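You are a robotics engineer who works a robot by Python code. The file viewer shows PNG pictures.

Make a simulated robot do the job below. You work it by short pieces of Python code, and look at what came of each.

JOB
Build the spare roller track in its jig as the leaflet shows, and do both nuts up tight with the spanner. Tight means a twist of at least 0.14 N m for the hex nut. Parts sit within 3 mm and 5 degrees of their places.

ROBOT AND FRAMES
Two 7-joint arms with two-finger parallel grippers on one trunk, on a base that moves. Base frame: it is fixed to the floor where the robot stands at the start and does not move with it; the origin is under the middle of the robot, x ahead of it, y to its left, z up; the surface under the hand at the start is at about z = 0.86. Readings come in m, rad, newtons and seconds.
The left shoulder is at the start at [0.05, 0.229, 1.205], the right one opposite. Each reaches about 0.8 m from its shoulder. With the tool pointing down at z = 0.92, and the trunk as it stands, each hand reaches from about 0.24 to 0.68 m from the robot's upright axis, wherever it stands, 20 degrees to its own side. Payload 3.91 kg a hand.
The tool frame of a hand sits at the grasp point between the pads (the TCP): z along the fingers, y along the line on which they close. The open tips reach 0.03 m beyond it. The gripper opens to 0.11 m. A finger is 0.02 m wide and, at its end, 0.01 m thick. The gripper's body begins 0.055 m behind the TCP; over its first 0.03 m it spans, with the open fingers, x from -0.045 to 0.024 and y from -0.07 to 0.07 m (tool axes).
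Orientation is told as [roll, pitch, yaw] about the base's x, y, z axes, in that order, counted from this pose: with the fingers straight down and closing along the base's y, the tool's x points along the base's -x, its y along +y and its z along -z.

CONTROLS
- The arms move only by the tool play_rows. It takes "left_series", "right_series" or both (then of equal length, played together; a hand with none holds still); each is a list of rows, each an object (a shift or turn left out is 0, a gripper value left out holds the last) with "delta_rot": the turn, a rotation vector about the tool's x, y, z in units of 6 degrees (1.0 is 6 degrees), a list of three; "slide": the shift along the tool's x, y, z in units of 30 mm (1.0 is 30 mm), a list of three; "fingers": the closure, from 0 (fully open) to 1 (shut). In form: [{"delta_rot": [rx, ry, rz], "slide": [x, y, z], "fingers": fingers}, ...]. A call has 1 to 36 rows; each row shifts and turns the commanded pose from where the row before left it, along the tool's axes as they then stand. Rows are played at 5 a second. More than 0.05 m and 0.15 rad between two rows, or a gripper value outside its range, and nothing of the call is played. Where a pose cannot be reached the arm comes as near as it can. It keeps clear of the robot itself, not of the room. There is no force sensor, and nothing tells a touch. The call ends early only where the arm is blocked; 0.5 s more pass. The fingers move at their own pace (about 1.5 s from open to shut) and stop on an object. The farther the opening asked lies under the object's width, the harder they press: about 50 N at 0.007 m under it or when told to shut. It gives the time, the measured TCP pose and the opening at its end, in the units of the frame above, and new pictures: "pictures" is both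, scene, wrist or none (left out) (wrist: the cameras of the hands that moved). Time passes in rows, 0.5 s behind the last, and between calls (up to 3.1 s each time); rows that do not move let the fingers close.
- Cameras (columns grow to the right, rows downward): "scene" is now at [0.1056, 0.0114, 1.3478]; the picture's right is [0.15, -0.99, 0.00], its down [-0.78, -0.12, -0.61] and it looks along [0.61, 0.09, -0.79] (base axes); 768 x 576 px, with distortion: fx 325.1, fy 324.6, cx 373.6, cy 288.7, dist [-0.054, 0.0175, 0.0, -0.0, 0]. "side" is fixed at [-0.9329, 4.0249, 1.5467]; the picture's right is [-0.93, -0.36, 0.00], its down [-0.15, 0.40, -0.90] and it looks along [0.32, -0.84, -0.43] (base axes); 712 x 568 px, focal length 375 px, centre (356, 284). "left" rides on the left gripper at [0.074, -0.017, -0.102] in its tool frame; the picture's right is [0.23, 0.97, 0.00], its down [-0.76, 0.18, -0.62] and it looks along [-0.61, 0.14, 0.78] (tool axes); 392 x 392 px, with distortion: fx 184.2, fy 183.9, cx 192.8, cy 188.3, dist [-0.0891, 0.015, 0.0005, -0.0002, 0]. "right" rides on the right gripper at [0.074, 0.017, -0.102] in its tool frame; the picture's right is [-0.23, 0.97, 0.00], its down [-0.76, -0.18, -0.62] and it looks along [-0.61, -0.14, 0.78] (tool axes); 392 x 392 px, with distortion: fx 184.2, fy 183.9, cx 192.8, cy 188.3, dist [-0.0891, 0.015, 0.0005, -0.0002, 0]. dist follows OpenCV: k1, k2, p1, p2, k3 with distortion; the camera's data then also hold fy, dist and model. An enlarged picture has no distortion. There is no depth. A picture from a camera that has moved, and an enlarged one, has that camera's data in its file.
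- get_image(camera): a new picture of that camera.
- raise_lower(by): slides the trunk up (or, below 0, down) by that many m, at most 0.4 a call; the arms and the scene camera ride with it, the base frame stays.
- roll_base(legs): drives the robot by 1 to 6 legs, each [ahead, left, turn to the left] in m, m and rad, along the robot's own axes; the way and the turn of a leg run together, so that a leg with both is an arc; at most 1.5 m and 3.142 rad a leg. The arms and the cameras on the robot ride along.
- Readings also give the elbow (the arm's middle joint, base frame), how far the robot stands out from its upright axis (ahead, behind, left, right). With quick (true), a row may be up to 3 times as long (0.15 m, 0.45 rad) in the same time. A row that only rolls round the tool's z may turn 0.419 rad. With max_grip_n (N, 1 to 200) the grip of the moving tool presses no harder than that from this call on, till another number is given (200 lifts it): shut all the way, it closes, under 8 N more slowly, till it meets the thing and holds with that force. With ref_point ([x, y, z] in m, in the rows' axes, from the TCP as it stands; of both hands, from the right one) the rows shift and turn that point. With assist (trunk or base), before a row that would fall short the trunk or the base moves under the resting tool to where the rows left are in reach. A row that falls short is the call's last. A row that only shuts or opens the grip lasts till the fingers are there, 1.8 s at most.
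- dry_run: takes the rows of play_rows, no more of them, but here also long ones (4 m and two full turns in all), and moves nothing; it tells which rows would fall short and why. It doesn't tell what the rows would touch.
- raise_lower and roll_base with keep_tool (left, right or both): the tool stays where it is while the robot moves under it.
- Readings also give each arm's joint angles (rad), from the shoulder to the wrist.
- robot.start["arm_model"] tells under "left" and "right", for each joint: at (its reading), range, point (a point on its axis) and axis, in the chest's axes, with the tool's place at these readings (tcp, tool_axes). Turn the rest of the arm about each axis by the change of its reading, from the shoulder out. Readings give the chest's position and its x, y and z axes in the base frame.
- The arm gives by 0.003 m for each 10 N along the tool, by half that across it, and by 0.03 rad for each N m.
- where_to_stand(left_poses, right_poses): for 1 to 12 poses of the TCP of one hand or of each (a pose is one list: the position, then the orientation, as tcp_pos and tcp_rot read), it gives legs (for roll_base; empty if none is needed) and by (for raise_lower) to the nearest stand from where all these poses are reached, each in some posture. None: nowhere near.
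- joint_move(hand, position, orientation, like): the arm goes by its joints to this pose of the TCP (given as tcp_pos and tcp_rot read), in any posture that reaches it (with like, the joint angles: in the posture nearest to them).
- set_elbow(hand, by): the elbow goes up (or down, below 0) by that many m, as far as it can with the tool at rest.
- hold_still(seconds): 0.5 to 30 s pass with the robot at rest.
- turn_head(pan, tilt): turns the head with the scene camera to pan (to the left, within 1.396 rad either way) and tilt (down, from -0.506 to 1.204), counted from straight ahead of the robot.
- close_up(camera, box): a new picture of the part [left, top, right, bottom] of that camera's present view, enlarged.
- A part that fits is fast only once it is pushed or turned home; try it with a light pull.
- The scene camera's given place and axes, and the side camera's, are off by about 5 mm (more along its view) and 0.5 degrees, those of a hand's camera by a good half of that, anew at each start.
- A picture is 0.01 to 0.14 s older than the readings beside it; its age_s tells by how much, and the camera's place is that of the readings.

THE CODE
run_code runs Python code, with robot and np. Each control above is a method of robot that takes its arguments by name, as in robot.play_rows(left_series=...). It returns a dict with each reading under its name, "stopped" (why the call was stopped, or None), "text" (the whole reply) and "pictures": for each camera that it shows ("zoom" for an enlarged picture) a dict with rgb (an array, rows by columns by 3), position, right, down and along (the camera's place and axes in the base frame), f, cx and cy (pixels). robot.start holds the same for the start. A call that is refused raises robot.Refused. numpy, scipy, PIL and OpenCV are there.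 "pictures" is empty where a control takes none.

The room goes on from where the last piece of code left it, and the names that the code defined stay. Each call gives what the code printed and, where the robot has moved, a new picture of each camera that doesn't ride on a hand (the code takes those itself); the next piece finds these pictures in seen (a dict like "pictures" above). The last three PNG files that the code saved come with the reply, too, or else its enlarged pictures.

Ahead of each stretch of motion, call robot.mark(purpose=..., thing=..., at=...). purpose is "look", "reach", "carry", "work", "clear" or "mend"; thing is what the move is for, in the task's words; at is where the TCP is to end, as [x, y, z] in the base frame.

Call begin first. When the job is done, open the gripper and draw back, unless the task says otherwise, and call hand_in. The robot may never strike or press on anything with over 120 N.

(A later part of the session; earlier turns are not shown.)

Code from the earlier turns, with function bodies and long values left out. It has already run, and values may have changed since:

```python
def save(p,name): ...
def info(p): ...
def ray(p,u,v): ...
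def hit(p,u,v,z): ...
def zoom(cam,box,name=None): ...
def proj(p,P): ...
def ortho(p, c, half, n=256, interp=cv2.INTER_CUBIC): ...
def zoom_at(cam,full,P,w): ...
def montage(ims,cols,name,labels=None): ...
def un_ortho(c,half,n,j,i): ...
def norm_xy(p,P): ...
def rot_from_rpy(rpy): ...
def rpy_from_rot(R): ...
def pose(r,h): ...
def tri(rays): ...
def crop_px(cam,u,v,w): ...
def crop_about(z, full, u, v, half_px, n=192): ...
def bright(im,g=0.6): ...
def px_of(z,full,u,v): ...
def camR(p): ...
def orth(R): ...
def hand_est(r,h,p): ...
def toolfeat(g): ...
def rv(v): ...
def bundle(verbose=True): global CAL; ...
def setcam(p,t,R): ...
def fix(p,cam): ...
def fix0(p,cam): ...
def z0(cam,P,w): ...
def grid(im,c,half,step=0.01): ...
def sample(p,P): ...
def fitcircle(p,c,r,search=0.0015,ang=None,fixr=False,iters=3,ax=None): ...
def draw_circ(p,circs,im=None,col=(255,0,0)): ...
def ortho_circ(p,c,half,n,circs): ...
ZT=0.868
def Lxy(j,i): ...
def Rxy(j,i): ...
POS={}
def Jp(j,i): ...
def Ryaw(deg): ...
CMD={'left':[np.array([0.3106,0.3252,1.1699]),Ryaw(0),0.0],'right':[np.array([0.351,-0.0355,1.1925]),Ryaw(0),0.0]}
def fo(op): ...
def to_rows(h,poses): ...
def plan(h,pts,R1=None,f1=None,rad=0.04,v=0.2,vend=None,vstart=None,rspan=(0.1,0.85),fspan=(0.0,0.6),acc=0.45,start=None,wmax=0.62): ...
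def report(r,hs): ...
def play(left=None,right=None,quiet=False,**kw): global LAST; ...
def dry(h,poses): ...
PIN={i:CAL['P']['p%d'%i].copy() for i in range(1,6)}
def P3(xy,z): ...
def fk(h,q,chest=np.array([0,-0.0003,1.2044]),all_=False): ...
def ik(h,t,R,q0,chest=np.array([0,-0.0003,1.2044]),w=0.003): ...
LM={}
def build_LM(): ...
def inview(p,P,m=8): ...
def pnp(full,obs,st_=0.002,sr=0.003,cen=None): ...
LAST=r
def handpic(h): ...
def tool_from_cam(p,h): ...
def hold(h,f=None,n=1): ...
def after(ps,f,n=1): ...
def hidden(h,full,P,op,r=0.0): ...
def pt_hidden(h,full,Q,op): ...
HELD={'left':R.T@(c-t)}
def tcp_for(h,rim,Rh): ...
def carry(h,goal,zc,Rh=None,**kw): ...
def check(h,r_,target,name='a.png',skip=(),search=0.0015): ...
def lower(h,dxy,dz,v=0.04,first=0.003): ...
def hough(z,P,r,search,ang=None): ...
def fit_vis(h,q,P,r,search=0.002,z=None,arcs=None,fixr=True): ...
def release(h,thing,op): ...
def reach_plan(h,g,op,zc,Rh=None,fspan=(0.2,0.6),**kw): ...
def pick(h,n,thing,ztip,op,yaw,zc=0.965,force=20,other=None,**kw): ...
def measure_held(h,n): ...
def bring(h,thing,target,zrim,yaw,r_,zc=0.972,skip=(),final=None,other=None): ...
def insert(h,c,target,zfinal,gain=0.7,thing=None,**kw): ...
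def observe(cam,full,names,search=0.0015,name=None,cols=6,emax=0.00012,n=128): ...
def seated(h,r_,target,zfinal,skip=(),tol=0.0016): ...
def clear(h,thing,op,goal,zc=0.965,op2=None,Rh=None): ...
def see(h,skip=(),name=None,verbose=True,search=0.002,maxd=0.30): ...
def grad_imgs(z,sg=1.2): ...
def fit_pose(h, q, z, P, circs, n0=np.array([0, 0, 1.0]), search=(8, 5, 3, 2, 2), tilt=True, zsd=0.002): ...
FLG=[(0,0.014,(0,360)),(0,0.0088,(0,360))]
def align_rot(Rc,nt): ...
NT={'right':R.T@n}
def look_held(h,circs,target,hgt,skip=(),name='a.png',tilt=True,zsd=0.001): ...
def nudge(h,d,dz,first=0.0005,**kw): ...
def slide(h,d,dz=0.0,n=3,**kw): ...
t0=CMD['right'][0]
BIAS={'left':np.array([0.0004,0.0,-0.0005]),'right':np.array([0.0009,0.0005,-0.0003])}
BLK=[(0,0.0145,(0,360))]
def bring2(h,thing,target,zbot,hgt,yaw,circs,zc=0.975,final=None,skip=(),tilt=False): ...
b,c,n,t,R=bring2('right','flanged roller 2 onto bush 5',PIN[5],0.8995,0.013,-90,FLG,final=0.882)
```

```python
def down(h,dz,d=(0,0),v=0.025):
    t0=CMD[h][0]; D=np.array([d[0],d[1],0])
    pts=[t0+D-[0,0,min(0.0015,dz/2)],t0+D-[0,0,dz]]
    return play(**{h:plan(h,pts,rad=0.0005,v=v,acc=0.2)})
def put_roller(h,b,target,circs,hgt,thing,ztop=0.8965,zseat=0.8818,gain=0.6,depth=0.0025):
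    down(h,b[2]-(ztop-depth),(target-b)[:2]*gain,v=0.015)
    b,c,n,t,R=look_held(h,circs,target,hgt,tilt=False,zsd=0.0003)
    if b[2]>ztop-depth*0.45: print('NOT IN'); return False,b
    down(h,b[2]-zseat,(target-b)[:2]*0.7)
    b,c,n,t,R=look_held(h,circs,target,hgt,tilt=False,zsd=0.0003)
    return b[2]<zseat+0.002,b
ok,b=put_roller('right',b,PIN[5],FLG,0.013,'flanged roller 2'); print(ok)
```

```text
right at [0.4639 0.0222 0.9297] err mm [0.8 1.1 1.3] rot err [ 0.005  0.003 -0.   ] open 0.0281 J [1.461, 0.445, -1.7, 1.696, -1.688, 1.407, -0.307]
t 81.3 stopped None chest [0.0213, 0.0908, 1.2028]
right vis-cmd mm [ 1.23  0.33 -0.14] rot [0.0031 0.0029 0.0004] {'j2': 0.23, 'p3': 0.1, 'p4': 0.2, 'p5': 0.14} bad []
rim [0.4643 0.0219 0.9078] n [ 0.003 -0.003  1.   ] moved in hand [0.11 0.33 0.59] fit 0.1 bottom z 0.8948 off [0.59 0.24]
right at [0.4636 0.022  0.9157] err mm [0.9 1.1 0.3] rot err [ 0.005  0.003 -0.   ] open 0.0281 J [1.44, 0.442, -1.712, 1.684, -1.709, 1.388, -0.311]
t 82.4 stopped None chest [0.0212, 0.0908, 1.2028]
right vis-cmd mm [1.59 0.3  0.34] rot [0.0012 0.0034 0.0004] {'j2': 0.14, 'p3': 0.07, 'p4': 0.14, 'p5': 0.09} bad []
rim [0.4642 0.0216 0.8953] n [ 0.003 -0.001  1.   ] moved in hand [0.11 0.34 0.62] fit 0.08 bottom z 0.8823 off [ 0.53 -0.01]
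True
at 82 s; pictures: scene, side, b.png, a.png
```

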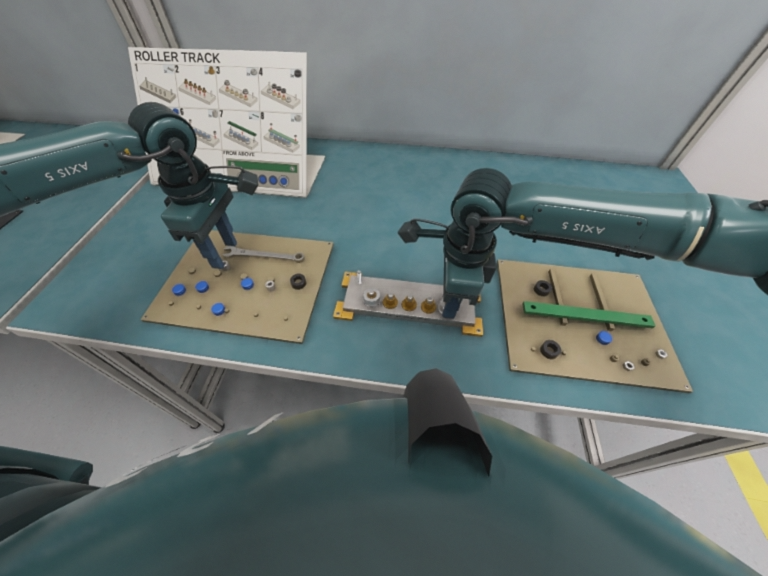

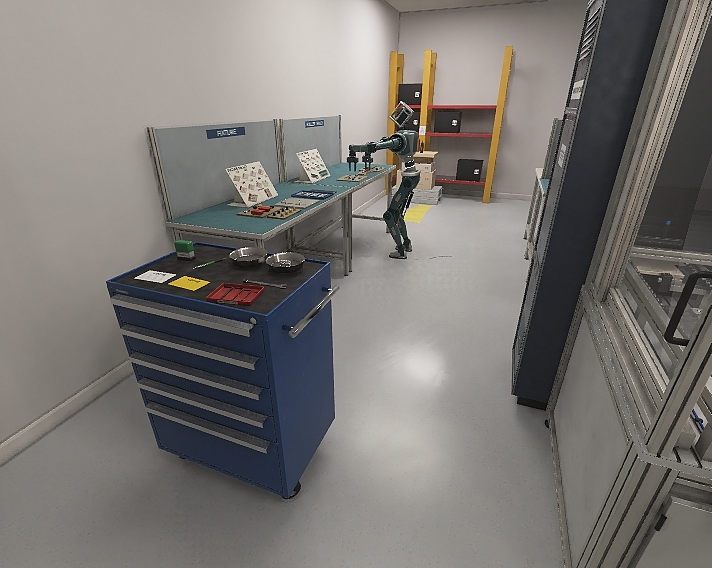

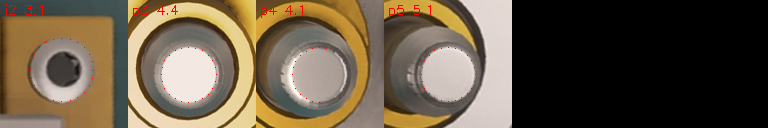

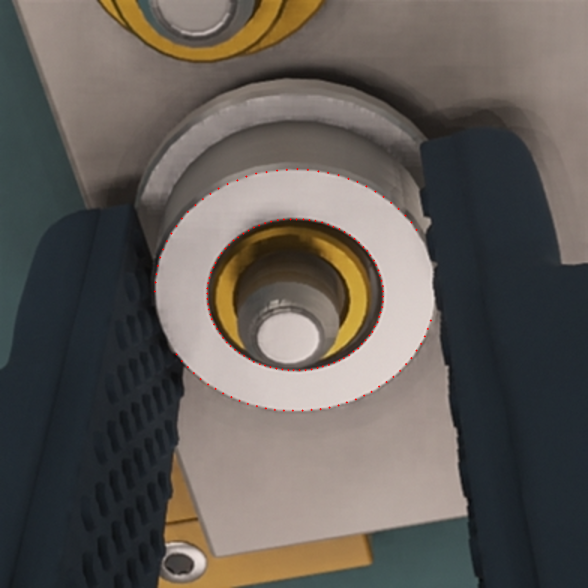

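```python
BIAS['right']=np.array([0.0011,0.0004,-0.0004])
def put_roller(h,b,t,target,circs,hgt,ztop=0.8965,zseat=0.8818,depth=0.0028,w=0.5):
    err=(t-CMD[h][0])[:2]; pred=w*err+(1-w)*BIAS[h][:2]
    d=(target-b)[:2]+err-pred; print('corr',(d*1000).round(2))
    down(h,b[2]-(ztop-depth),d,v=0.015)
    b,c,n,t,R=look_held(h,circs,target,hgt,tilt=False,zsd=0.0003)
    if b[2]>ztop-depth*0.4: print('NOT IN'); return False,b
    down(h,b[2]-zseat,(target-b)[:2]*0.7)
    b,c,n,t,R=look_held(h,circs,target,hgt,tilt=False,zsd=0.0003)
    return b[2]<zseat+0.002,b
release('right','flanged roller 2',0.040)
pick('right','blk2','black roller 1',0.0045,0.043,-90,zc=0.965)
assert 0.026<LAST['right_opening']<0.031
b,c,n,t,R=bring2('right','black roller 1 onto bush 3',PIN[3],0.8998,0.0127,-90,BLK,final=0.882)
```

```text
right at [ 0.4097 -0.1468  0.9027] err mm [-0.5  1.   0.2] rot err [ 0.002  0.004 -0.   ] open 0.0282 J [1.401, 1.0, -1.765, 2.016, -1.799, 1.309, -0.515]
t 86.6 stopped None chest [0.0208, 0.0895, 1.2083]
right vis-cmd mm [-0.81 -0.21 -0.21] rot [ 0.0023  0.004  -0.0009] {'blk3': 0.05} bad []
blk2 in tool mm [ 0.21 -0.28 21.59] moved on tray [-1.18  0.05  0.  ] fit 0.04 55
right at [0.4636 0.0883 0.9356] err mm [0.7 0.1 1.1] rot err [ 0.001 -0.002 -0.004] open 0.0282 J [1.452, 0.243, -1.686, 1.56, -1.688, 1.424, -0.236]
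t 89.4 stopped None chest [0.0198, 0.0898, 1.2103]
right vis-cmd mm [1.25 0.42 0.47] rot [ 0.0004 -0.0012 -0.0026] {'p1': 0.07, 'p2': 0.19, 'p4': 0.16} bad ['p3']
rim [0.464  0.0888 0.9134] n [-0.001 -0.     1.   ] moved in hand [ 0.12 -0.05  0.02] fit 0.05 bottom z 0.9007 off [ 0.31 -0.01]
at 89 s; pictures: scene, side, c.png, b.png, a.png
```

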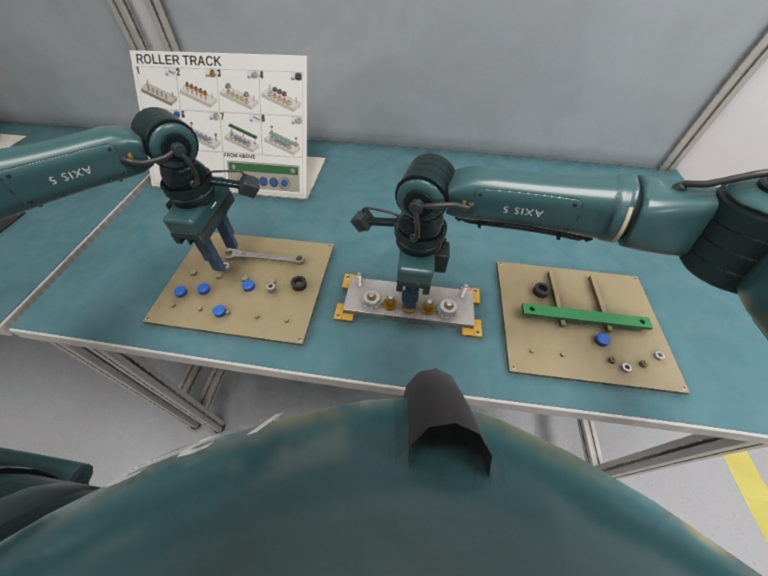

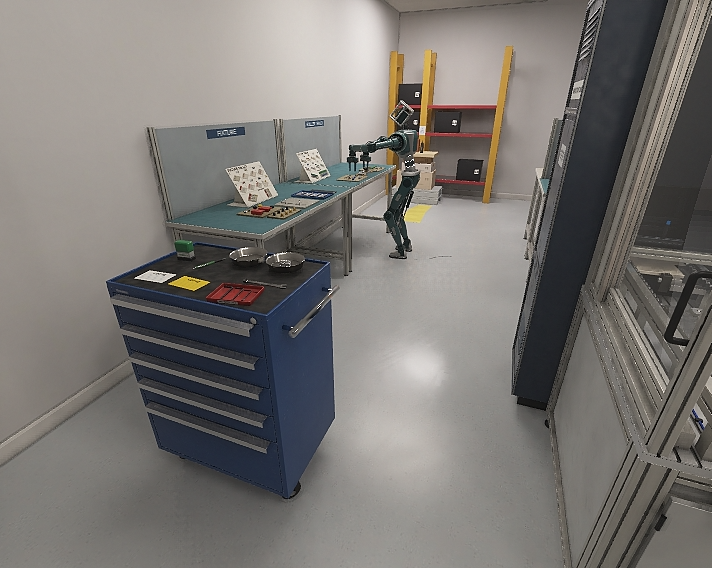

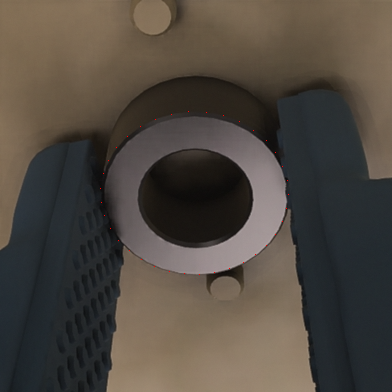

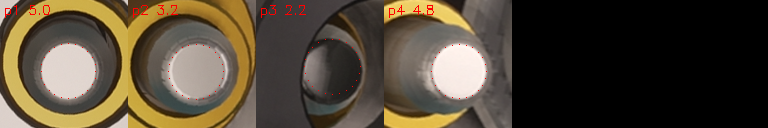

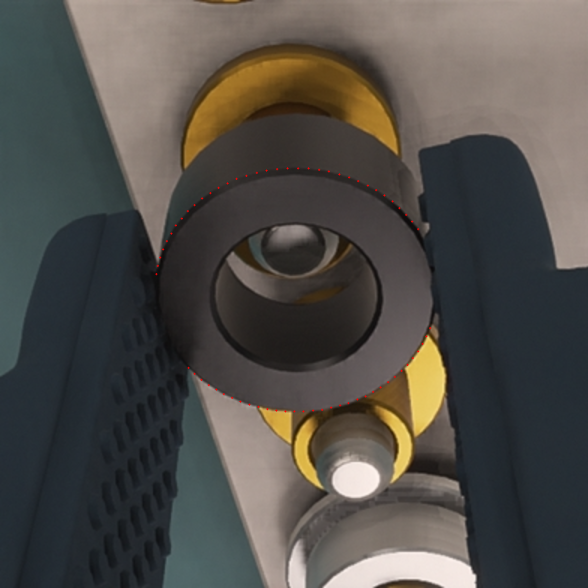

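```python
ok,b=put_roller('right',b,t,PIN[3],BLK,0.0127,zseat=0.8815); print(ok)
if ok:
    release('right','black roller 1',0.040)
    pick('right','blk3','black roller 2',0.0045,0.043,-90,zc=0.97)
    assert 0.026<LAST['right_opening']<0.031
    b,c,n,t,R=bring2('right','black roller 2 onto bush 4',PIN[4],0.8998,0.0127,-90,BLK,final=0.882)
```

```text
corr [-0.24  0.02]
right at [0.4628 0.0898 0.9303] err mm [0.2 1.6 2.8] rot err [ 0.003 -0.002 -0.004] open 0.0282 J [1.442, 0.239, -1.691, 1.552, -1.695, 1.415, -0.237]
t 90.2 stopped None chest [0.0205, 0.0898, 1.2093]
right vis-cmd mm [1.52 1.05 2.5 ] rot [ 0.0028 -0.0007 -0.0011] {'p1': 0.14, 'p2': 0.14, 'p3': 0.1, 'p4': 0.05} bad []
rim [0.464  0.0895 0.9084] n [-0.001 -0.003  1.   ] moved in hand [ 0.11 -0.03  0.02] fit 0.07 bottom z 0.8957 off [0.31 0.73]
NOT IN
False
at 90 s; pictures: scene, side, b.png, a.png
```

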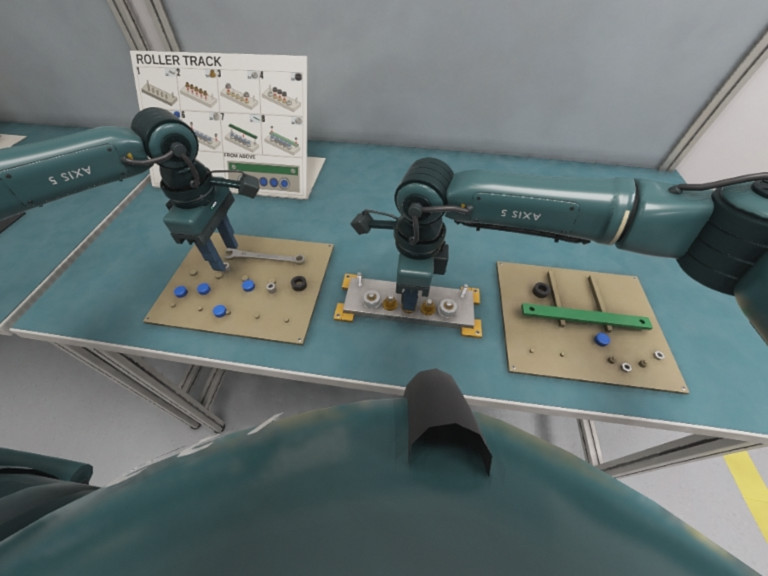

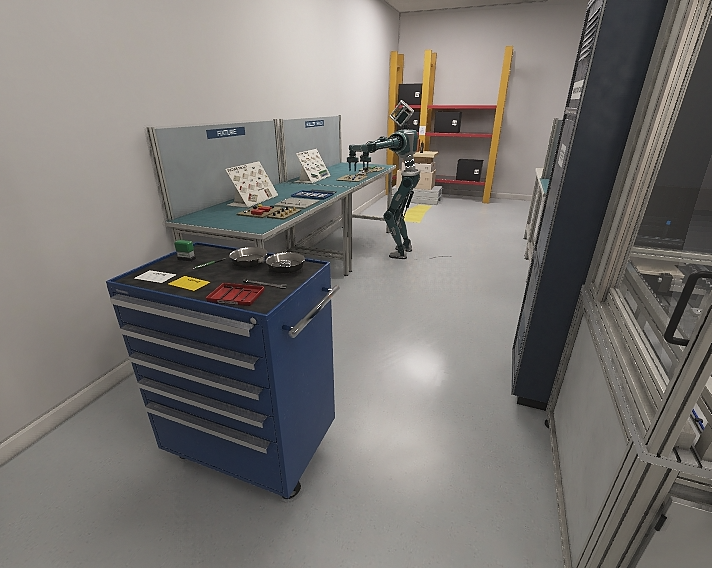

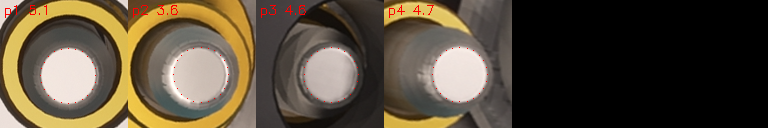

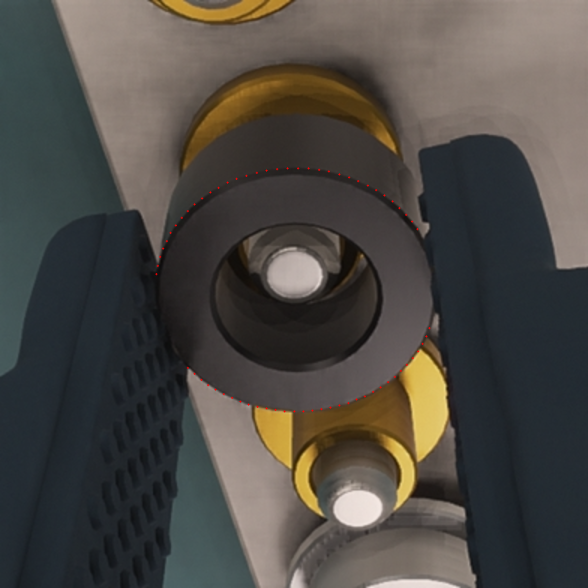

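```python
def ease_in(h,b,target,circs,hgt,thing,up=0.001):
    o=(b-target)[:2]; d=-o/np.linalg.norm(o)*(np.linalg.norm(o)+0.0012)
    robot.mark(purpose='mend',thing=thing+': centre it',at=(CMD[h][0]+[d[0],d[1],up]).round(4).tolist())
    slide(h,d,-up,n=3)
    return look_held(h,circs,target,hgt,tilt=False,zsd=0.0003)
b,c,n,t,R=ease_in('right',b,PIN[3],BLK,0.0127,'black roller 1')
```

```text
right at [0.4632 0.0883 0.9291] err mm [1.3 1.9 0.6] rot err [ 0.003 -0.001 -0.004] open 0.0282 J [1.44, 0.248, -1.695, 1.562, -1.7, 1.412, -0.236]
t 91.3 stopped None chest [0.0202, 0.0894, 1.2094]
right vis-cmd mm [ 1.57  1.2  -0.68] rot [ 0.0045 -0.001  -0.0029] {'p1': 0.14, 'p2': 0.14, 'p3': 0.14, 'p4': 0.12} bad []
rim [0.4633 0.0879 0.9063] n [-0.001 -0.005  1.   ] moved in hand [ 0.12 -0.02  0.07] fit 0.09 bottom z 0.8936 off [-0.4  -0.88]
at 91 s; pictures: scene, side, b.png, a.png
```

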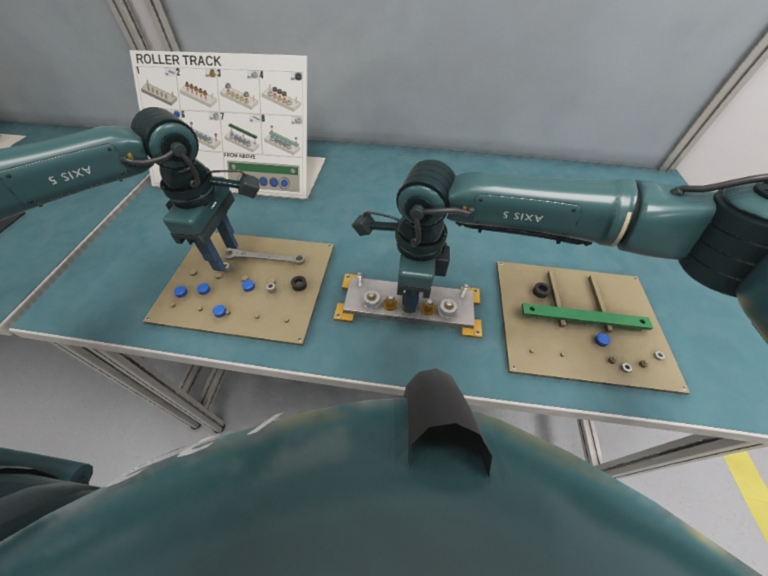

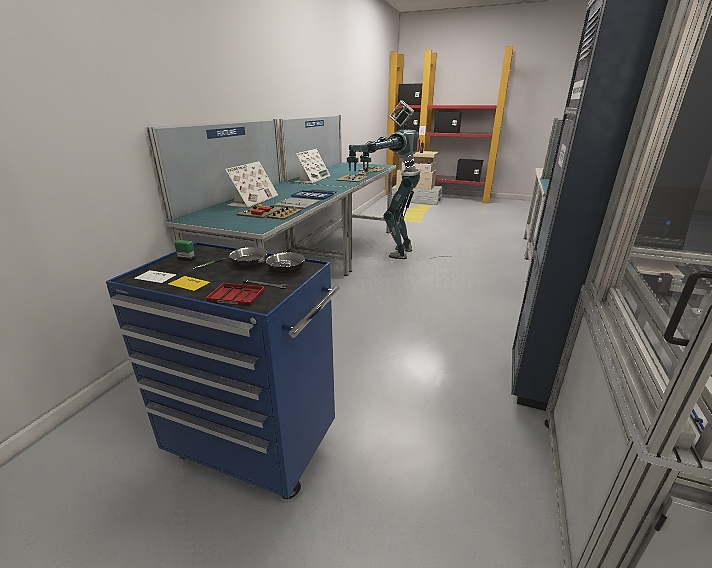

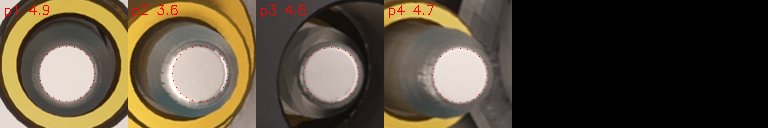

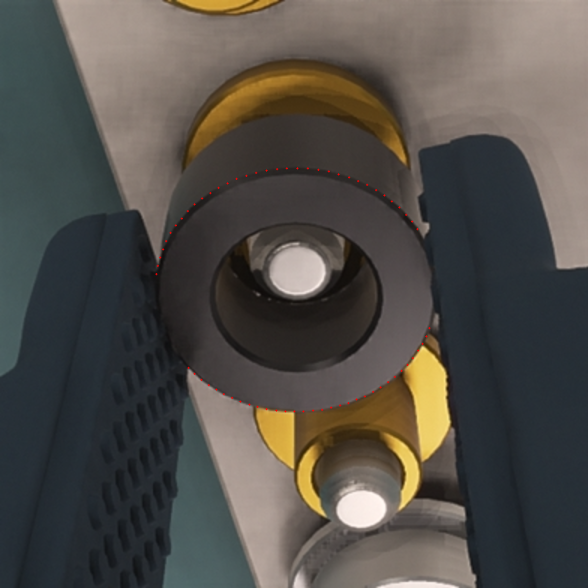

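```python
BIAS['right']=np.array([0.0012,0.0008,-0.0003])
robot.mark(purpose='carry',thing='black roller 1 onto bush 3',at=(CMD['right'][0]+[0.0004,0.0008,-0.012]).round(4).tolist())
down('right',b[2]-0.8812,(0.0004,0.0008))
b,c,n,t,R=look_held('right',BLK,PIN[3],0.0127,tilt=False,zsd=0.0003)
assert b[2]<0.8835
release('right','black roller 1',0.040)
pick('right','blk3','black roller 2',0.0045,0.043,-90,zc=0.97)
assert 0.026<LAST['right_opening']<0.031
b,c,n,t,R=bring2('right','black roller 2 onto bush 4',PIN[4],0.8990,0.0127,-90,BLK,final=0.882)
```

```text
right at [0.4629 0.089  0.9167] err mm [0.6 1.8 0.6] rot err [ 0.001 -0.001 -0.004] open 0.0282 J [1.421, 0.239, -1.707, 1.546, -1.716, 1.396, -0.237]
t 92.5 stopped None chest [0.0201, 0.0892, 1.2095]
right vis-cmd mm [ 1.03  0.87 -0.15] rot [ 0.0012 -0.0011 -0.0033] {'p1': 0.15, 'p2': 0.12, 'p3': 0.1, 'p4': 0.08} bad []
rim [0.4632 0.0883 0.8945] n [-0.001 -0.001  1.   ] moved in hand [ 0.15 -0.04  0.1 ] fit 0.08 bottom z 0.8818 off [-0.5  -0.54]
right at [ 0.5406 -0.1559  0.9015] err mm [ 1.1  0.5 -1. ] rot err [ 0.     0.002 -0.001] open 0.0282 J [1.426, 0.74, -1.705, 1.45, -1.651, 1.33, -0.841]
t 96.9 stopped None chest [0.0214, 0.089, 1.2045]
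right vis-cmd mm [ 0.62  0.71 -0.3 ] rot [-0.0006  0.0013 -0.002 ] {} bad []
blk3 in tool mm [-0.1  -0.04 21.5 ] moved on tray [ 0.55  0.6  -0.  ] fit 0.04 55
right at [0.4622 0.0578 0.9333] err mm [-0.4  3.2 -0.2] rot err [ 0.     0.002 -0.001] open 0.028 J [1.471, 0.339, -1.707, 1.635, -1.674, 1.412, -0.258]
t 99.6 stopped None chest [0.02, 0.089, 1.2062]
right vis-cmd mm [ 0.63  2.07 -0.09] rot [-0.0013  0.0034 -0.0025] {'p2': 0.18, 'p3': 0.15, 'p4': 0.1, 'p5': 0.09} bad []
rim [0.4625 0.0542 0.9088] n [0.003 0.001 1.   ] moved in hand [-0.54 -2.34 -3.1 ] fit 0.09 bottom z 0.8961 off [-1.22 -1.12]
at 100 s; pictures: scene, side, c.png, b.png, a.png
```

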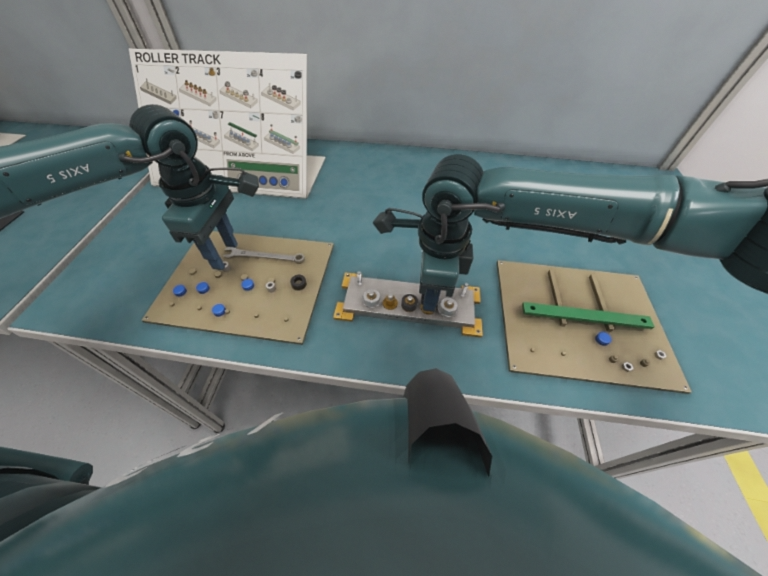

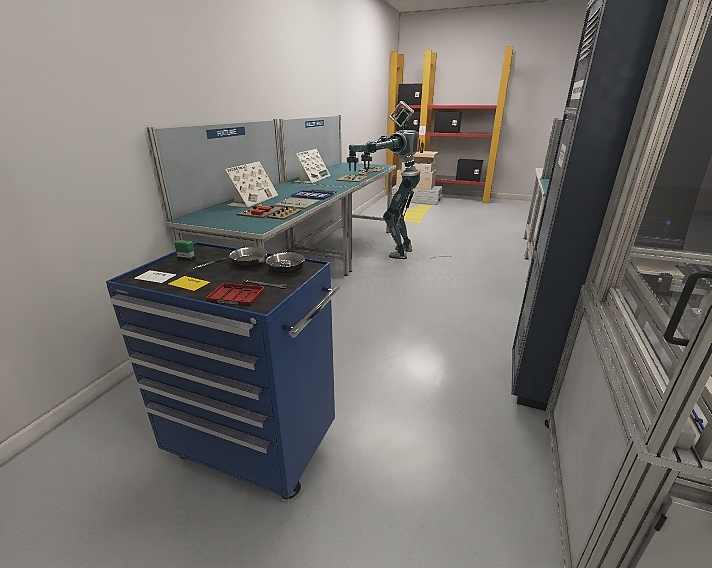

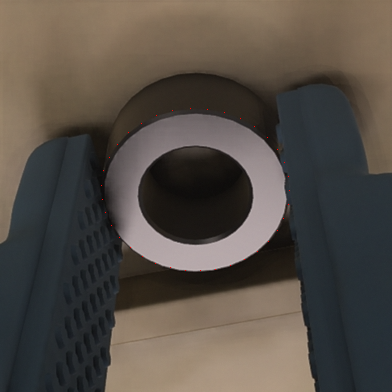

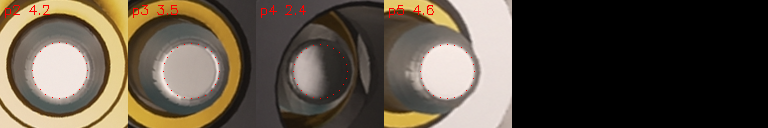

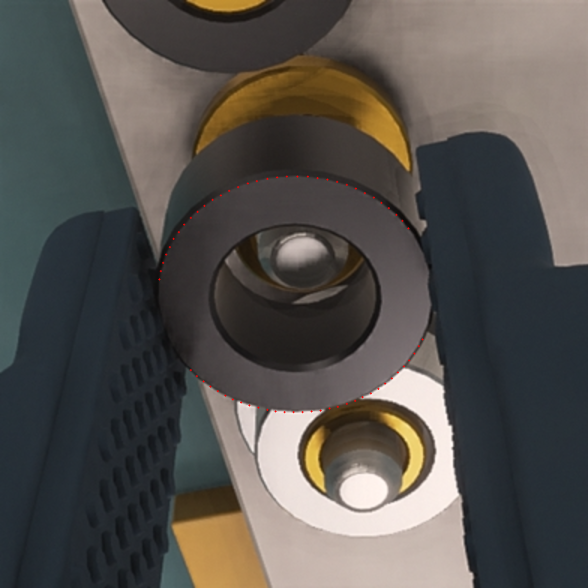

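```python
BLK=[(0.0005,0.0139,(0,360)),(0.0005,0.0088,(0,360))]
b,c,n,t,R=look_held('right',BLK,PIN[4],0.0127,tilt=False,zsd=0.00003)
print((t+R@HELD['right']-PIN[4]).round(4))
```

```text
right vis-cmd mm [ 0.63  2.07 -0.1 ] rot [-0.0013  0.0034 -0.0025] {'p2': 0.18, 'p3': 0.15, 'p4': 0.1, 'p5': 0.09} bad []
rim [0.4631 0.0563 0.9119] n [0.003 0.001 1.   ] moved in hand [ 0.04 -0.17  0.  ] fit 0.24 bottom z 0.8992 off [-0.65  1.05]
[-0.0006  0.0012  0.0095]
at 100 s; pictures: b.png, a.png
```

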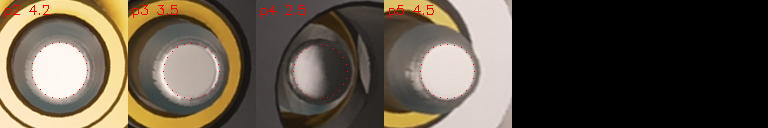

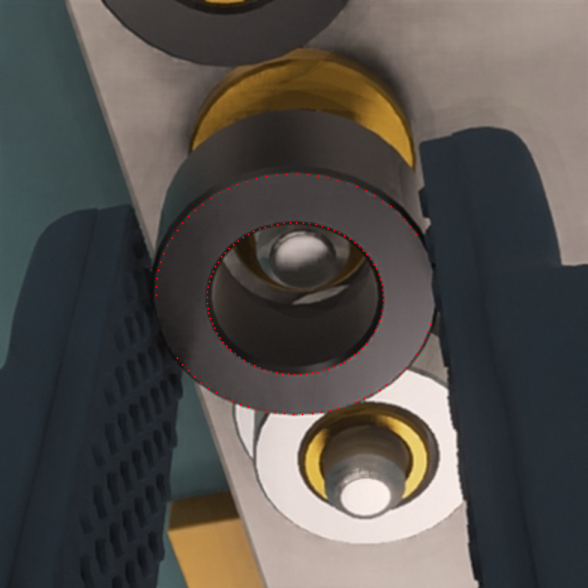

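```python
def lk(h,circs,target,hgt): return look_held(h,circs,target,hgt,tilt=False,zsd=0.00003)
def put_roller(h,b,t,target,circs,hgt,thing,ztop=0.8960,zseat=0.8812,depth=0.0026,w=0.7):
    err=(t-CMD[h][0])[:2]; pred=w*err+(1-w)*BIAS[h][:2]
    d=(target-b)[:2]+err-pred; print('corr',(d*1000).round(2))
    down(h,b[2]-(ztop-depth),d,v=0.015)
    b,c,n,t,R=lk(h,circs,target,hgt)
    if b[2]>ztop-depth*0.4:
        print('NOT IN'); o=(b-target)[:2]
        if np.linalg.norm(o)<0.0004: return False,b
        d=-o/np.linalg.norm(o)*(np.linalg.norm(o)+0.0012)
        robot.mark(purpose='mend',thing=thing+': centre it',at=(CMD[h][0]+[d[0],d[1],0.0008]).round(4).tolist())
        slide(h,d,-0.0008,n=3); b,c,n,t,R=lk(h,circs,target,hgt)
        if b[2]>ztop-0.001: print('STILL NOT IN'); return False,b
        robot.mark(purpose='carry',thing=thing,at=(CMD[h][0]-[0,0,b[2]-zseat]).round(4).tolist())
    down(h,b[2]-zseat,(target-b)[:2]*0.8)
    b,c,n,t,R=lk(h,circs,target,hgt)
    return b[2]<zseat+0.002,b
ok,b=put_roller('right',b,t,PIN[4],BLK,0.0127,'black roller 2 onto bush 4'); print(ok)
```

```text
corr [ 0.48 -0.67]
right at [0.4644 0.0551 0.9288] err mm [1.4 1.2 1.1] rot err [ 0.     0.004 -0.001] open 0.028 J [1.463, 0.342, -1.712, 1.63, -1.682, 1.403, -0.265]
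t 100.5 stopped None chest [0.0199, 0.0891, 1.2062]
right vis-cmd mm [1.22 0.8  0.18] rot [ 0.0005  0.0042 -0.0018] {'p2': 0.16, 'p3': 0.18, 'p4': 0.11, 'p5': 0.06} bad []
rim [0.4641 0.0544 0.9064] n [ 0.004 -0.     1.   ] moved in hand [-0.01 -0.16  0.01] fit 0.23 bottom z 0.8937 off [ 0.34 -0.81]
right at [0.4637 0.0566 0.9169] err mm [0.9 2.1 1.7] rot err [ 0.     0.002 -0.001] open 0.028 J [1.443, 0.335, -1.724, 1.618, -1.702, 1.384, -0.265]
t 101.6 stopped None chest [0.0198, 0.089, 1.2063]
right vis-cmd mm [0.92 0.92 0.75] rot [ 0.0002  0.0027 -0.0021] {'p2': 0.18, 'p3': 0.15, 'p4': 0.11, 'p5': 0.03} bad []
rim [0.4636 0.0553 0.8945] n [ 0.003 -0.     1.   ] moved in hand [ 0.   -0.09  0.01] fit 0.17 bottom z 0.8818 off [-0.17  0.02]
True
at 102 s; pictures: scene, side, b.png, a.png
```

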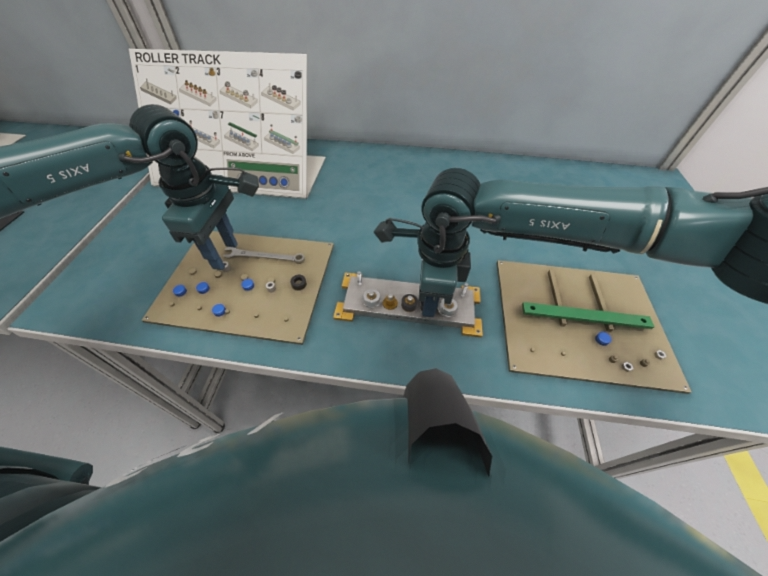

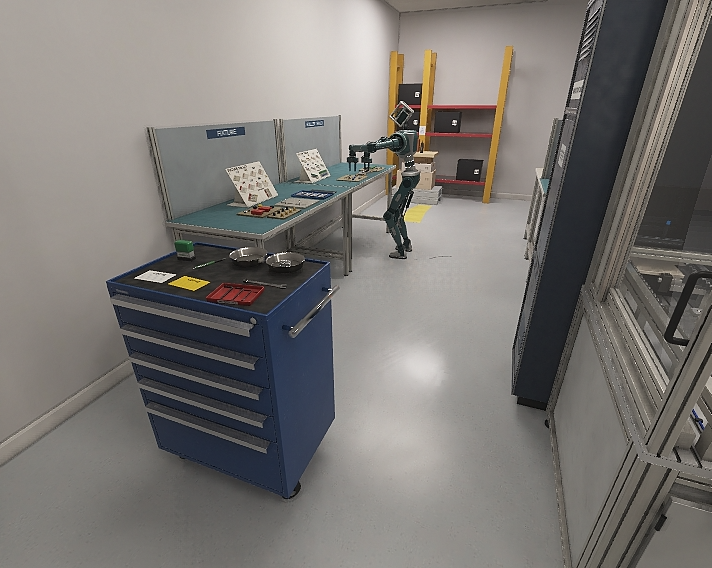

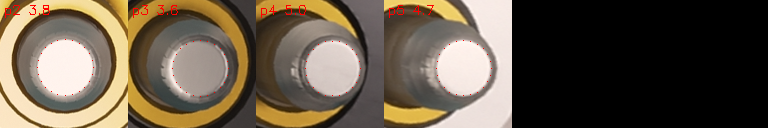

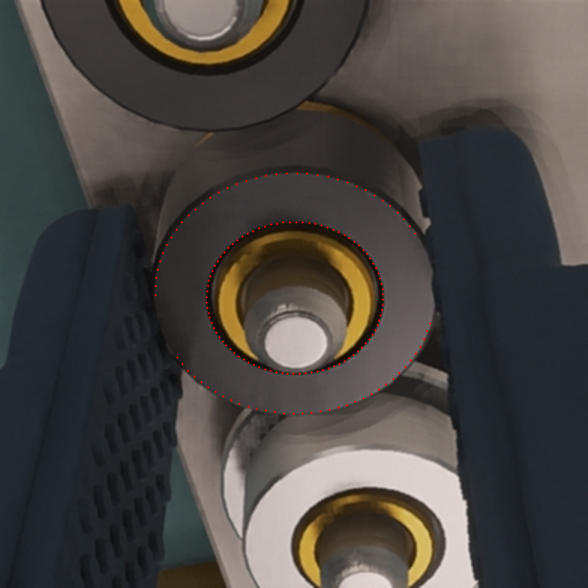

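```python
RAD={'bush':0.013,'blk':0.0145,'flg':0.017,'cap':0.011,'spc':0.0075,'nut':0.0076}
PEGS=[((0.4895,y),0.0067) for y in (0.520,0.4645,0.409,0.354,0.299)]+[((0.4095,y),0.004) for y in (0.520,0.4645,0.409,0.354,0.299,-0.1218,-0.1725)]+[((0.4095,y),0.0058) for y in (-0.2527,-0.303)]
RECTS=[((0.473,0.496),(-0.337,-0.111)),((0.465,0.592),(-0.267,-0.258)),((0.465,0.592),(-0.187,-0.178)),((0.535,0.566),(0.305,0.481))]
def clearance(n,yaw,op,gone=()):
    c=POS[n]; a=np.radians(yaw); u=np.array([-np.sin(a),np.cos(a)]); v=np.array([np.cos(a),np.sin(a)])
    P=np.array([c+s*u*d+v*w for s in (1,-1) for d in np.linspace(RAD[n[:-1]]-0.001,op/2+0.0115,8) for w in np.linspace(-0.01,0.01,9)])
    m=[np.linalg.norm(P-np.array(p),axis=1).min()-r for p,r in PEGS]
    m+=[np.linalg.norm(P-POS[k],axis=1).min()-RAD[k[:-1]] for k in POS if k in LM and k!=n and k not in gone]
    for (x0,x1),(y0,y1) in RECTS: m.append(np.hypot(np.maximum(0,np.maximum(x0-P[:,0],P[:,0]-x1)),np.maximum(0,np.maximum(y0-P[:,1],P[:,1]-y1))).min())
    return min(m)
for n,op in (('cap1',0.034),('cap2',0.034),('cap3',0.034),('cap4',0.034),('spc1',0.027),('spc2',0.027)):
    print(n,{y:round(clearance(n,y,op)*1000) for y in range(30,160,10)})
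for n,op in (('cap5',0.034),('nut1',0.024),('nut2',0.024)):
    print(n,{y:round(clearance(n,y,op)*1000) for y in range(-180,10,15)})
```

```text
cap1 {30: 8, 40: 7, 50: 8, 60: 5, 70: 4, 80: 1, 90: -2, 100: -5, 110: -5, 120: -6, 130: -7, 140: -6, 150: -5}
cap2 {30: -3, 40: -3, 50: -3, 60: -1, 70: 2, 80: 4, 90: 6, 100: 6, 110: 3, 120: 1, 130: -2, 140: -3, 150: -3}
cap3 {30: 3, 40: 2, 50: 3, 60: 4, 70: 4, 80: 4, 90: 3, 100: 4, 110: 8, 120: 11, 130: 10, 140: 13, 150: 11}
cap4 {30: 3, 40: 2, 50: 4, 60: -1, 70: -3, 80: -3, 90: -3, 100: -3, 110: -2, 120: 2, 130: 6, 140: 10, 150: 11}
spc1 {30: 3, 40: 2, 50: 0, 60: -2, 70: -4, 80: -7, 90: -5, 100: -6, 110: -7, 120: -6, 130: -5, 140: -7, 150: -4}
spc2 {30: -6, 40: -6, 50: -6, 60: -6, 70: -6, 80: -6, 90: -6, 100: -4, 110: -2, 120: 0, 130: 2, 140: 3, 150: 5}
cap5 {-180: 9, -165: 2, -150: 0, -135: 0, -120: 0, -105: 0, -90: 0, -75: 0, -60: 0, -45: 0, -30: 4, -15: 10, 0: 9}
nut1 {-180: -5, -165: -1, -150: 3, -135: 2, -120: 6, -105: 5, -90: 3, -75: 0, -60: -5, -45: -5, -30: -5, -15: -5, 0: -5}
nut2 {-180: 7, -165: 6, -150: 8, -135: 7, -120: 6, -105: 10, -90: 16, -75: 19, -60: 19, -45: 20, -30: 17, -15: 11, 0: 7}
at 102 s; pictures: none, as the robot has not moved
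```

```python
release('right','black roller 2',0.040)
pick('right','cap5','blue cap 5',0.003,0.034,-15,zc=0.965,force=35,rspan=(0.15,0.8))
assert 0.019<LAST['right_opening']<0.024
# left: from its waiting place straight to the black roller
g=P3(POS['blk1'],ZT+0.0045+0.03); robot.mark(purpose='reach',thing='black roller 3',at=g.round(4).tolist())
ps=plan('left',[P3(g,0.96),g],f1=fo(0.043),rad=0.04,vend=(0.02,0.07))
play(left=after(ps+[ps[-1]],1.0),max_grip_n=20); measure_held('left','blk1')
assert 0.026<LAST['left_opening']<0.031
NT['left']=np.array([0,0,-1.])
def bring2(h,thing,target,zbot,hgt,yaw,circs,zc=0.975,final=None,**kw):
    Rh=Ryaw(yaw); goal=P3(target,zbot+hgt)-Rh@HELD[h]-BIAS[h]
    robot.mark(purpose='carry',thing=thing,at=(goal-[0,0,zbot-(final or zbot)]).round(4).tolist())
    t0=CMD[h][0]
    play(**{h:plan(h,[P3(t0,zc),P3(goal,zc),goal],R1=Rh,rad=0.035,vstart=(0.012,0.08),vend=(0.015,0.04),rspan=(0.12,0.8))})
    return lk(h,circs,target,hgt)
b,c,n,t,R=bring2('left','black roller 3 onto bush 2',PIN[2],0.8990,0.0127,90,BLK,final=0.882)
```

```text
right at [ 0.447  -0.2429  0.9014] err mm [0.8 2.  0.4] rot err [ 0.003  0.003 -0.002] open 0.0205 J [1.44, 1.138, -1.78, 1.81, -1.703, 1.267, -2.18]
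t 106.6 stopped None chest [0.0202, 0.0904, 1.2078]
right vis-cmd mm [1.63 0.18 0.7 ] rot [ 0.0028  0.0024 -0.0028] {'nut1': 0.08, 'nut2': 0.06} bad []
cap5 in tool mm [ 1.47 -0.13 24.6 ] moved on tray [0.12 0.51 0.  ] fit 0.05 48
left at [0.488  0.2987 0.9003] err mm [-1.4 -0.3 -2.2] rot err [ 0.     0.    -0.003] open 0.0282 J [1.297, 0.784, -1.567, 1.695, -1.791, 1.408, -0.644]
t 109.7 stopped None chest [0.0202, 0.0904, 1.2078]
left vis-cmd mm [-0.76 -0.38 -1.06] rot [ 0.0015 -0.0008 -0.0026] {'j4': 0.02} bad []
blk1 in tool mm [-0.64 -0.06 20.74] moved on tray [-0.68  0.29 -0.  ] fit 0.02 56
left at [0.4617 0.1229 0.9327] err mm [-1.4  1.2 -0.2] rot err [-0.001 -0.001 -0.001] open 0.0282 J [1.36, 0.347, -1.576, 1.637, -1.775, 1.51, -0.276]
t 112.2 stopped None chest [0.0203, 0.0905, 1.2077]
left vis-cmd mm [-0.48  0.94 -1.28] rot [ 0.0011  0.0007 -0.0003] {'j1': 0.1, 'j4': 0.19, 'p1': 0.2, 'p3': 0.06, 'p4': 0.13} bad ['p2']
rim [0.4629 0.1235 0.9109] n [ 0.001 -0.001  1.   ] moved in hand [0.23 0.19 0.  ] fit 0.26 bottom z 0.8982 off [-0.67  1.17]
at 112 s; pictures: scene, side, c.png, b.png, a.png
```

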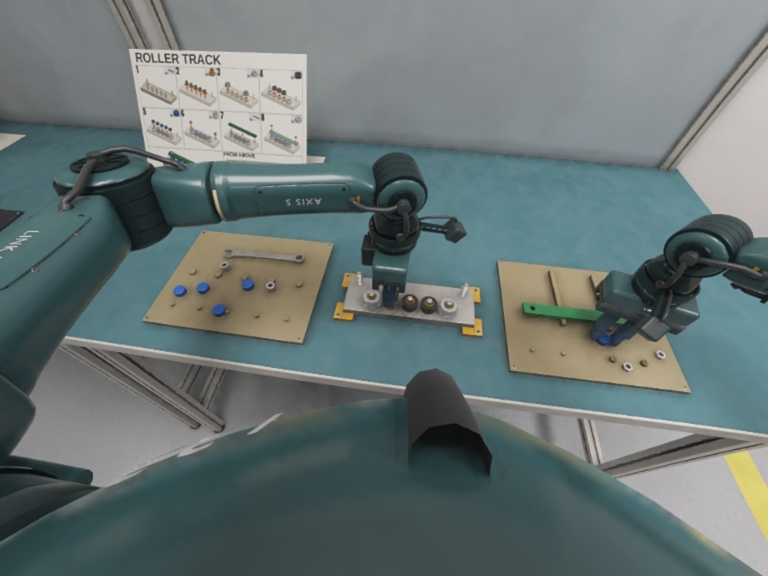

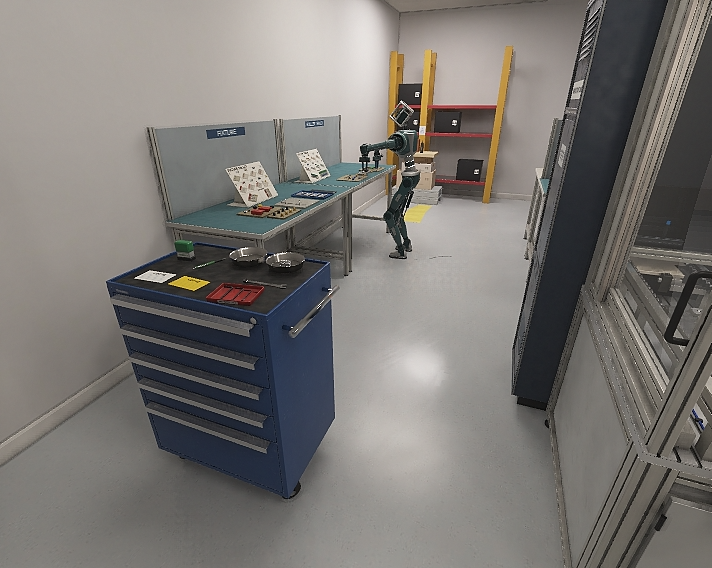

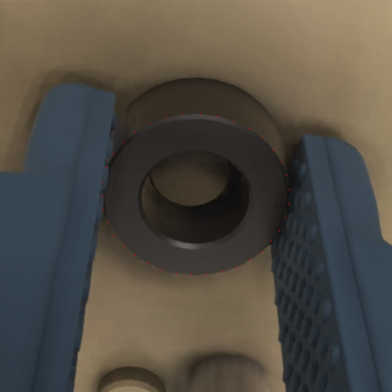

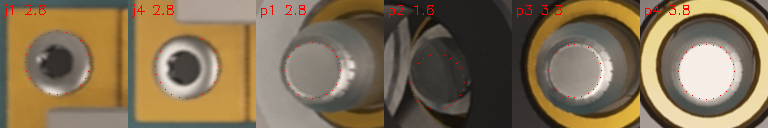

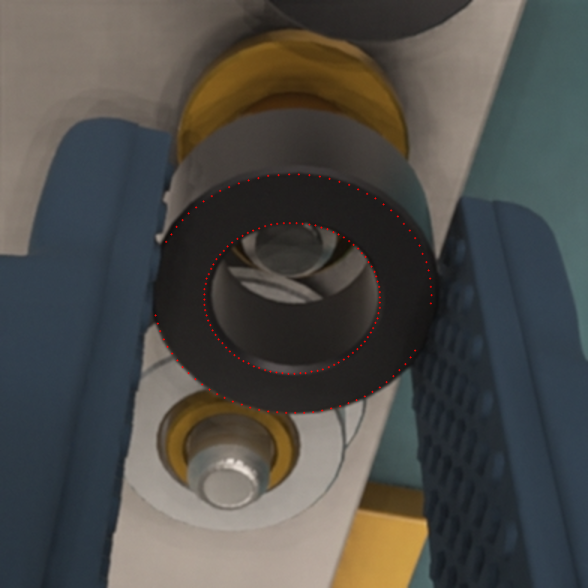

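```python
b=t+R@HELD['left']-[0,0,0.0127]; BIAS['left']=np.array([0.0002,0.0,-0.0007])
ok,b=put_roller('left',b,t,PIN[2],BLK,0.0127,'black roller 3 onto bush 2',w=0.45); print(ok)
```

```text
corr [ 0.52 -0.45]
left at [0.4619 0.1218 0.9279] err mm [-1.8  0.6 -0.2] rot err [ 0.003 -0.002 -0.004] open 0.0282 J [1.353, 0.342, -1.58, 1.63, -1.782, 1.503, -0.278]
t 113.2 stopped None chest [0.0202, 0.0904, 1.2077]
left vis-cmd mm [-0.87  0.29 -1.08] rot [ 0.0013 -0.0012 -0.003 ] {'p1': 0.07, 'p2': 0.06, 'p3': 0.04, 'p4': 0.11} bad []
rim [0.463  0.1224 0.9063] n [-0.001 -0.001  1.   ] moved in hand [0.1  0.21 0.  ] fit 0.18 bottom z 0.8936 off [-0.61  0.09]
left at [0.4638 0.1207 0.9153] err mm [-0.4 -0.5 -0.4] rot err [ 0.003 -0.001 -0.004] open 0.0283 J [1.333, 0.337, -1.593, 1.613, -1.799, 1.482, -0.284]
t 114.3 stopped None chest [0.0202, 0.0904, 1.2077]
left vis-cmd mm [-0.4  -0.14 -0.78] rot [ 0.0016 -0.0005 -0.0018] {'p1': 0.11, 'p2': 0.07, 'p3': 0.06, 'p4': 0.09} bad []
rim [0.4639 0.1219 0.8942] n [-0.    -0.002  1.   ] moved in hand [0.05 0.24 0.  ] fit 0.33 bottom z 0.8815 off [ 0.28 -0.37]
True
at 114 s; pictures: scene, side, b.png, a.png
```

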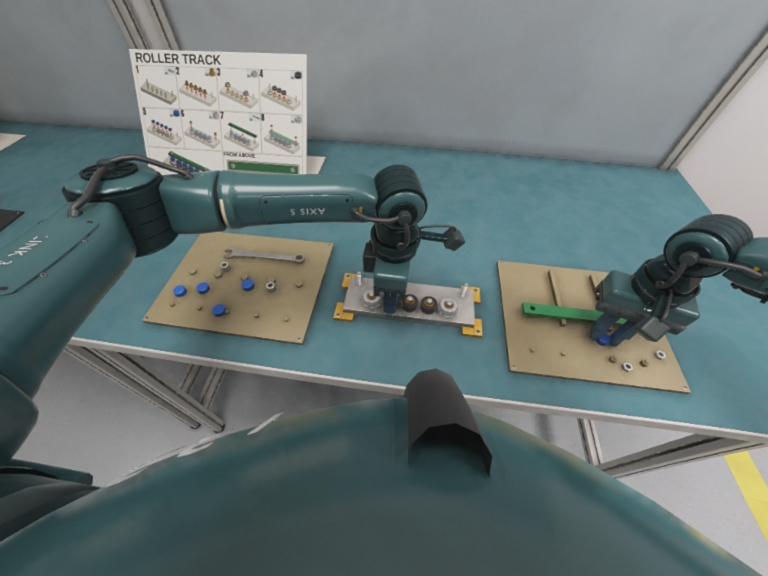

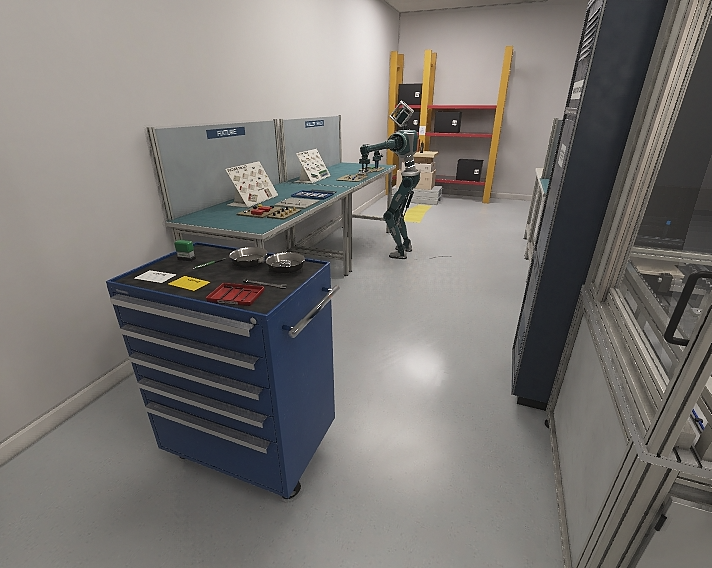

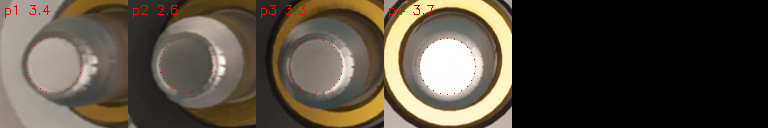

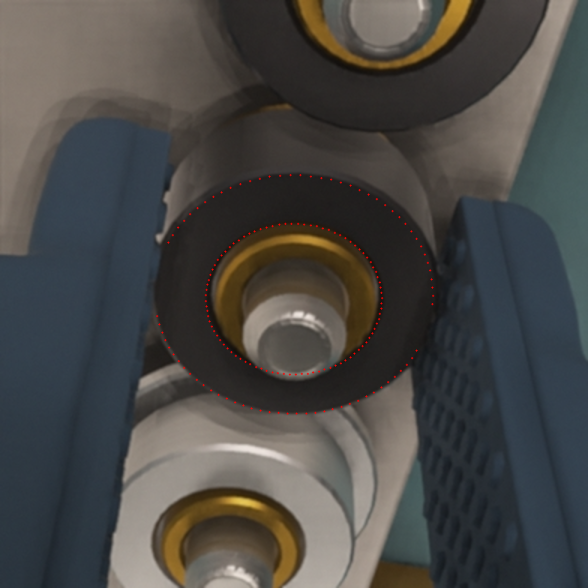

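```python
BIAS['left']=np.array([-0.0002,0.0001,-0.0008])
release('left','black roller 3',0.040)
pick('left','cap1','blue cap 1',0.0035,0.034,60,zc=0.965,force=35)
assert 0.019<LAST['left_opening']<0.024
def scene_now(names=None,verbose=False):
    raw=robot.get_image(camera='scene')['pictures']['scene']; p=fix(raw,'scene')
    names=names or [k for k in LM if k[0] in 'jt' or (k[0] in 'lr' and len(k)==2)]
    o=observe('scene',p,names,search=0.0015); q,x,res=pnp(p,o)
    while res and max(res.values())>0.5:
        o.pop(max(res,key=res.get)); q,x,res=pnp(p,o)
    if verbose: print(x.round(4),res)
    return q
def szoom(q,P,w): return setcam(zoom_at('scene',q,P,w),q['position'],camR(q))
sq=scene_now(verbose=True)
z=szoom(sq,P3(PIN[3],0.89),130); save(z,'a.png')
for i in range(1,6):
    zz=szoom(sq,PIN[i],100); cc,sc=hough(zz,P3(PIN[i],0.8942),0.014 if i in (1,5) else 0.0139,0.0015); print(i,((cc-PIN[i])[:2]*1000).round(2))
```

```text
left at [0.4707 0.3948 0.9018] err mm [-0.8  0.8  0.3] rot err [0.001 0.    0.002] open 0.0204 J [1.295, 1.033, -1.578, 1.744, -1.754, 1.358, -1.361]
t 118.5 stopped None chest [0.0202, 0.0904, 1.2083]
left vis-cmd mm [-0.99  0.89  0.64] rot [0.0013 0.0022 0.0016] {'cap2': 0.02, 'spc1': 0.04} bad []
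cap1 in tool mm [ 1.500e-01 -2.000e-02  2.503e+01] moved on tray [-1.1   0.78  0.  ] fit 0.03 47
[ 0.0001  0.0006 -0.0003 -0.0006  0.0001 -0.0002] {'j1': 0.08, 'j2': 0.09, 'j3': 0.06, 'j4': 0.09, 'l2': 0.13, 'l3': 0.25, 'l4': 0.08, 'r1': 0.08, 'r3': 0.18, 'r4': 0.06, 't1': 0.37, 't2': 0.41}
1 [ 0.8 -0.4]
2 [ 0.7 -0.6]
3 [ 0.25 -0.55]
4 [ 0.45 -0.2 ]
5 [ 1.1 -0.5]
at 119 s; pictures: scene, side, c.png, a.png
```

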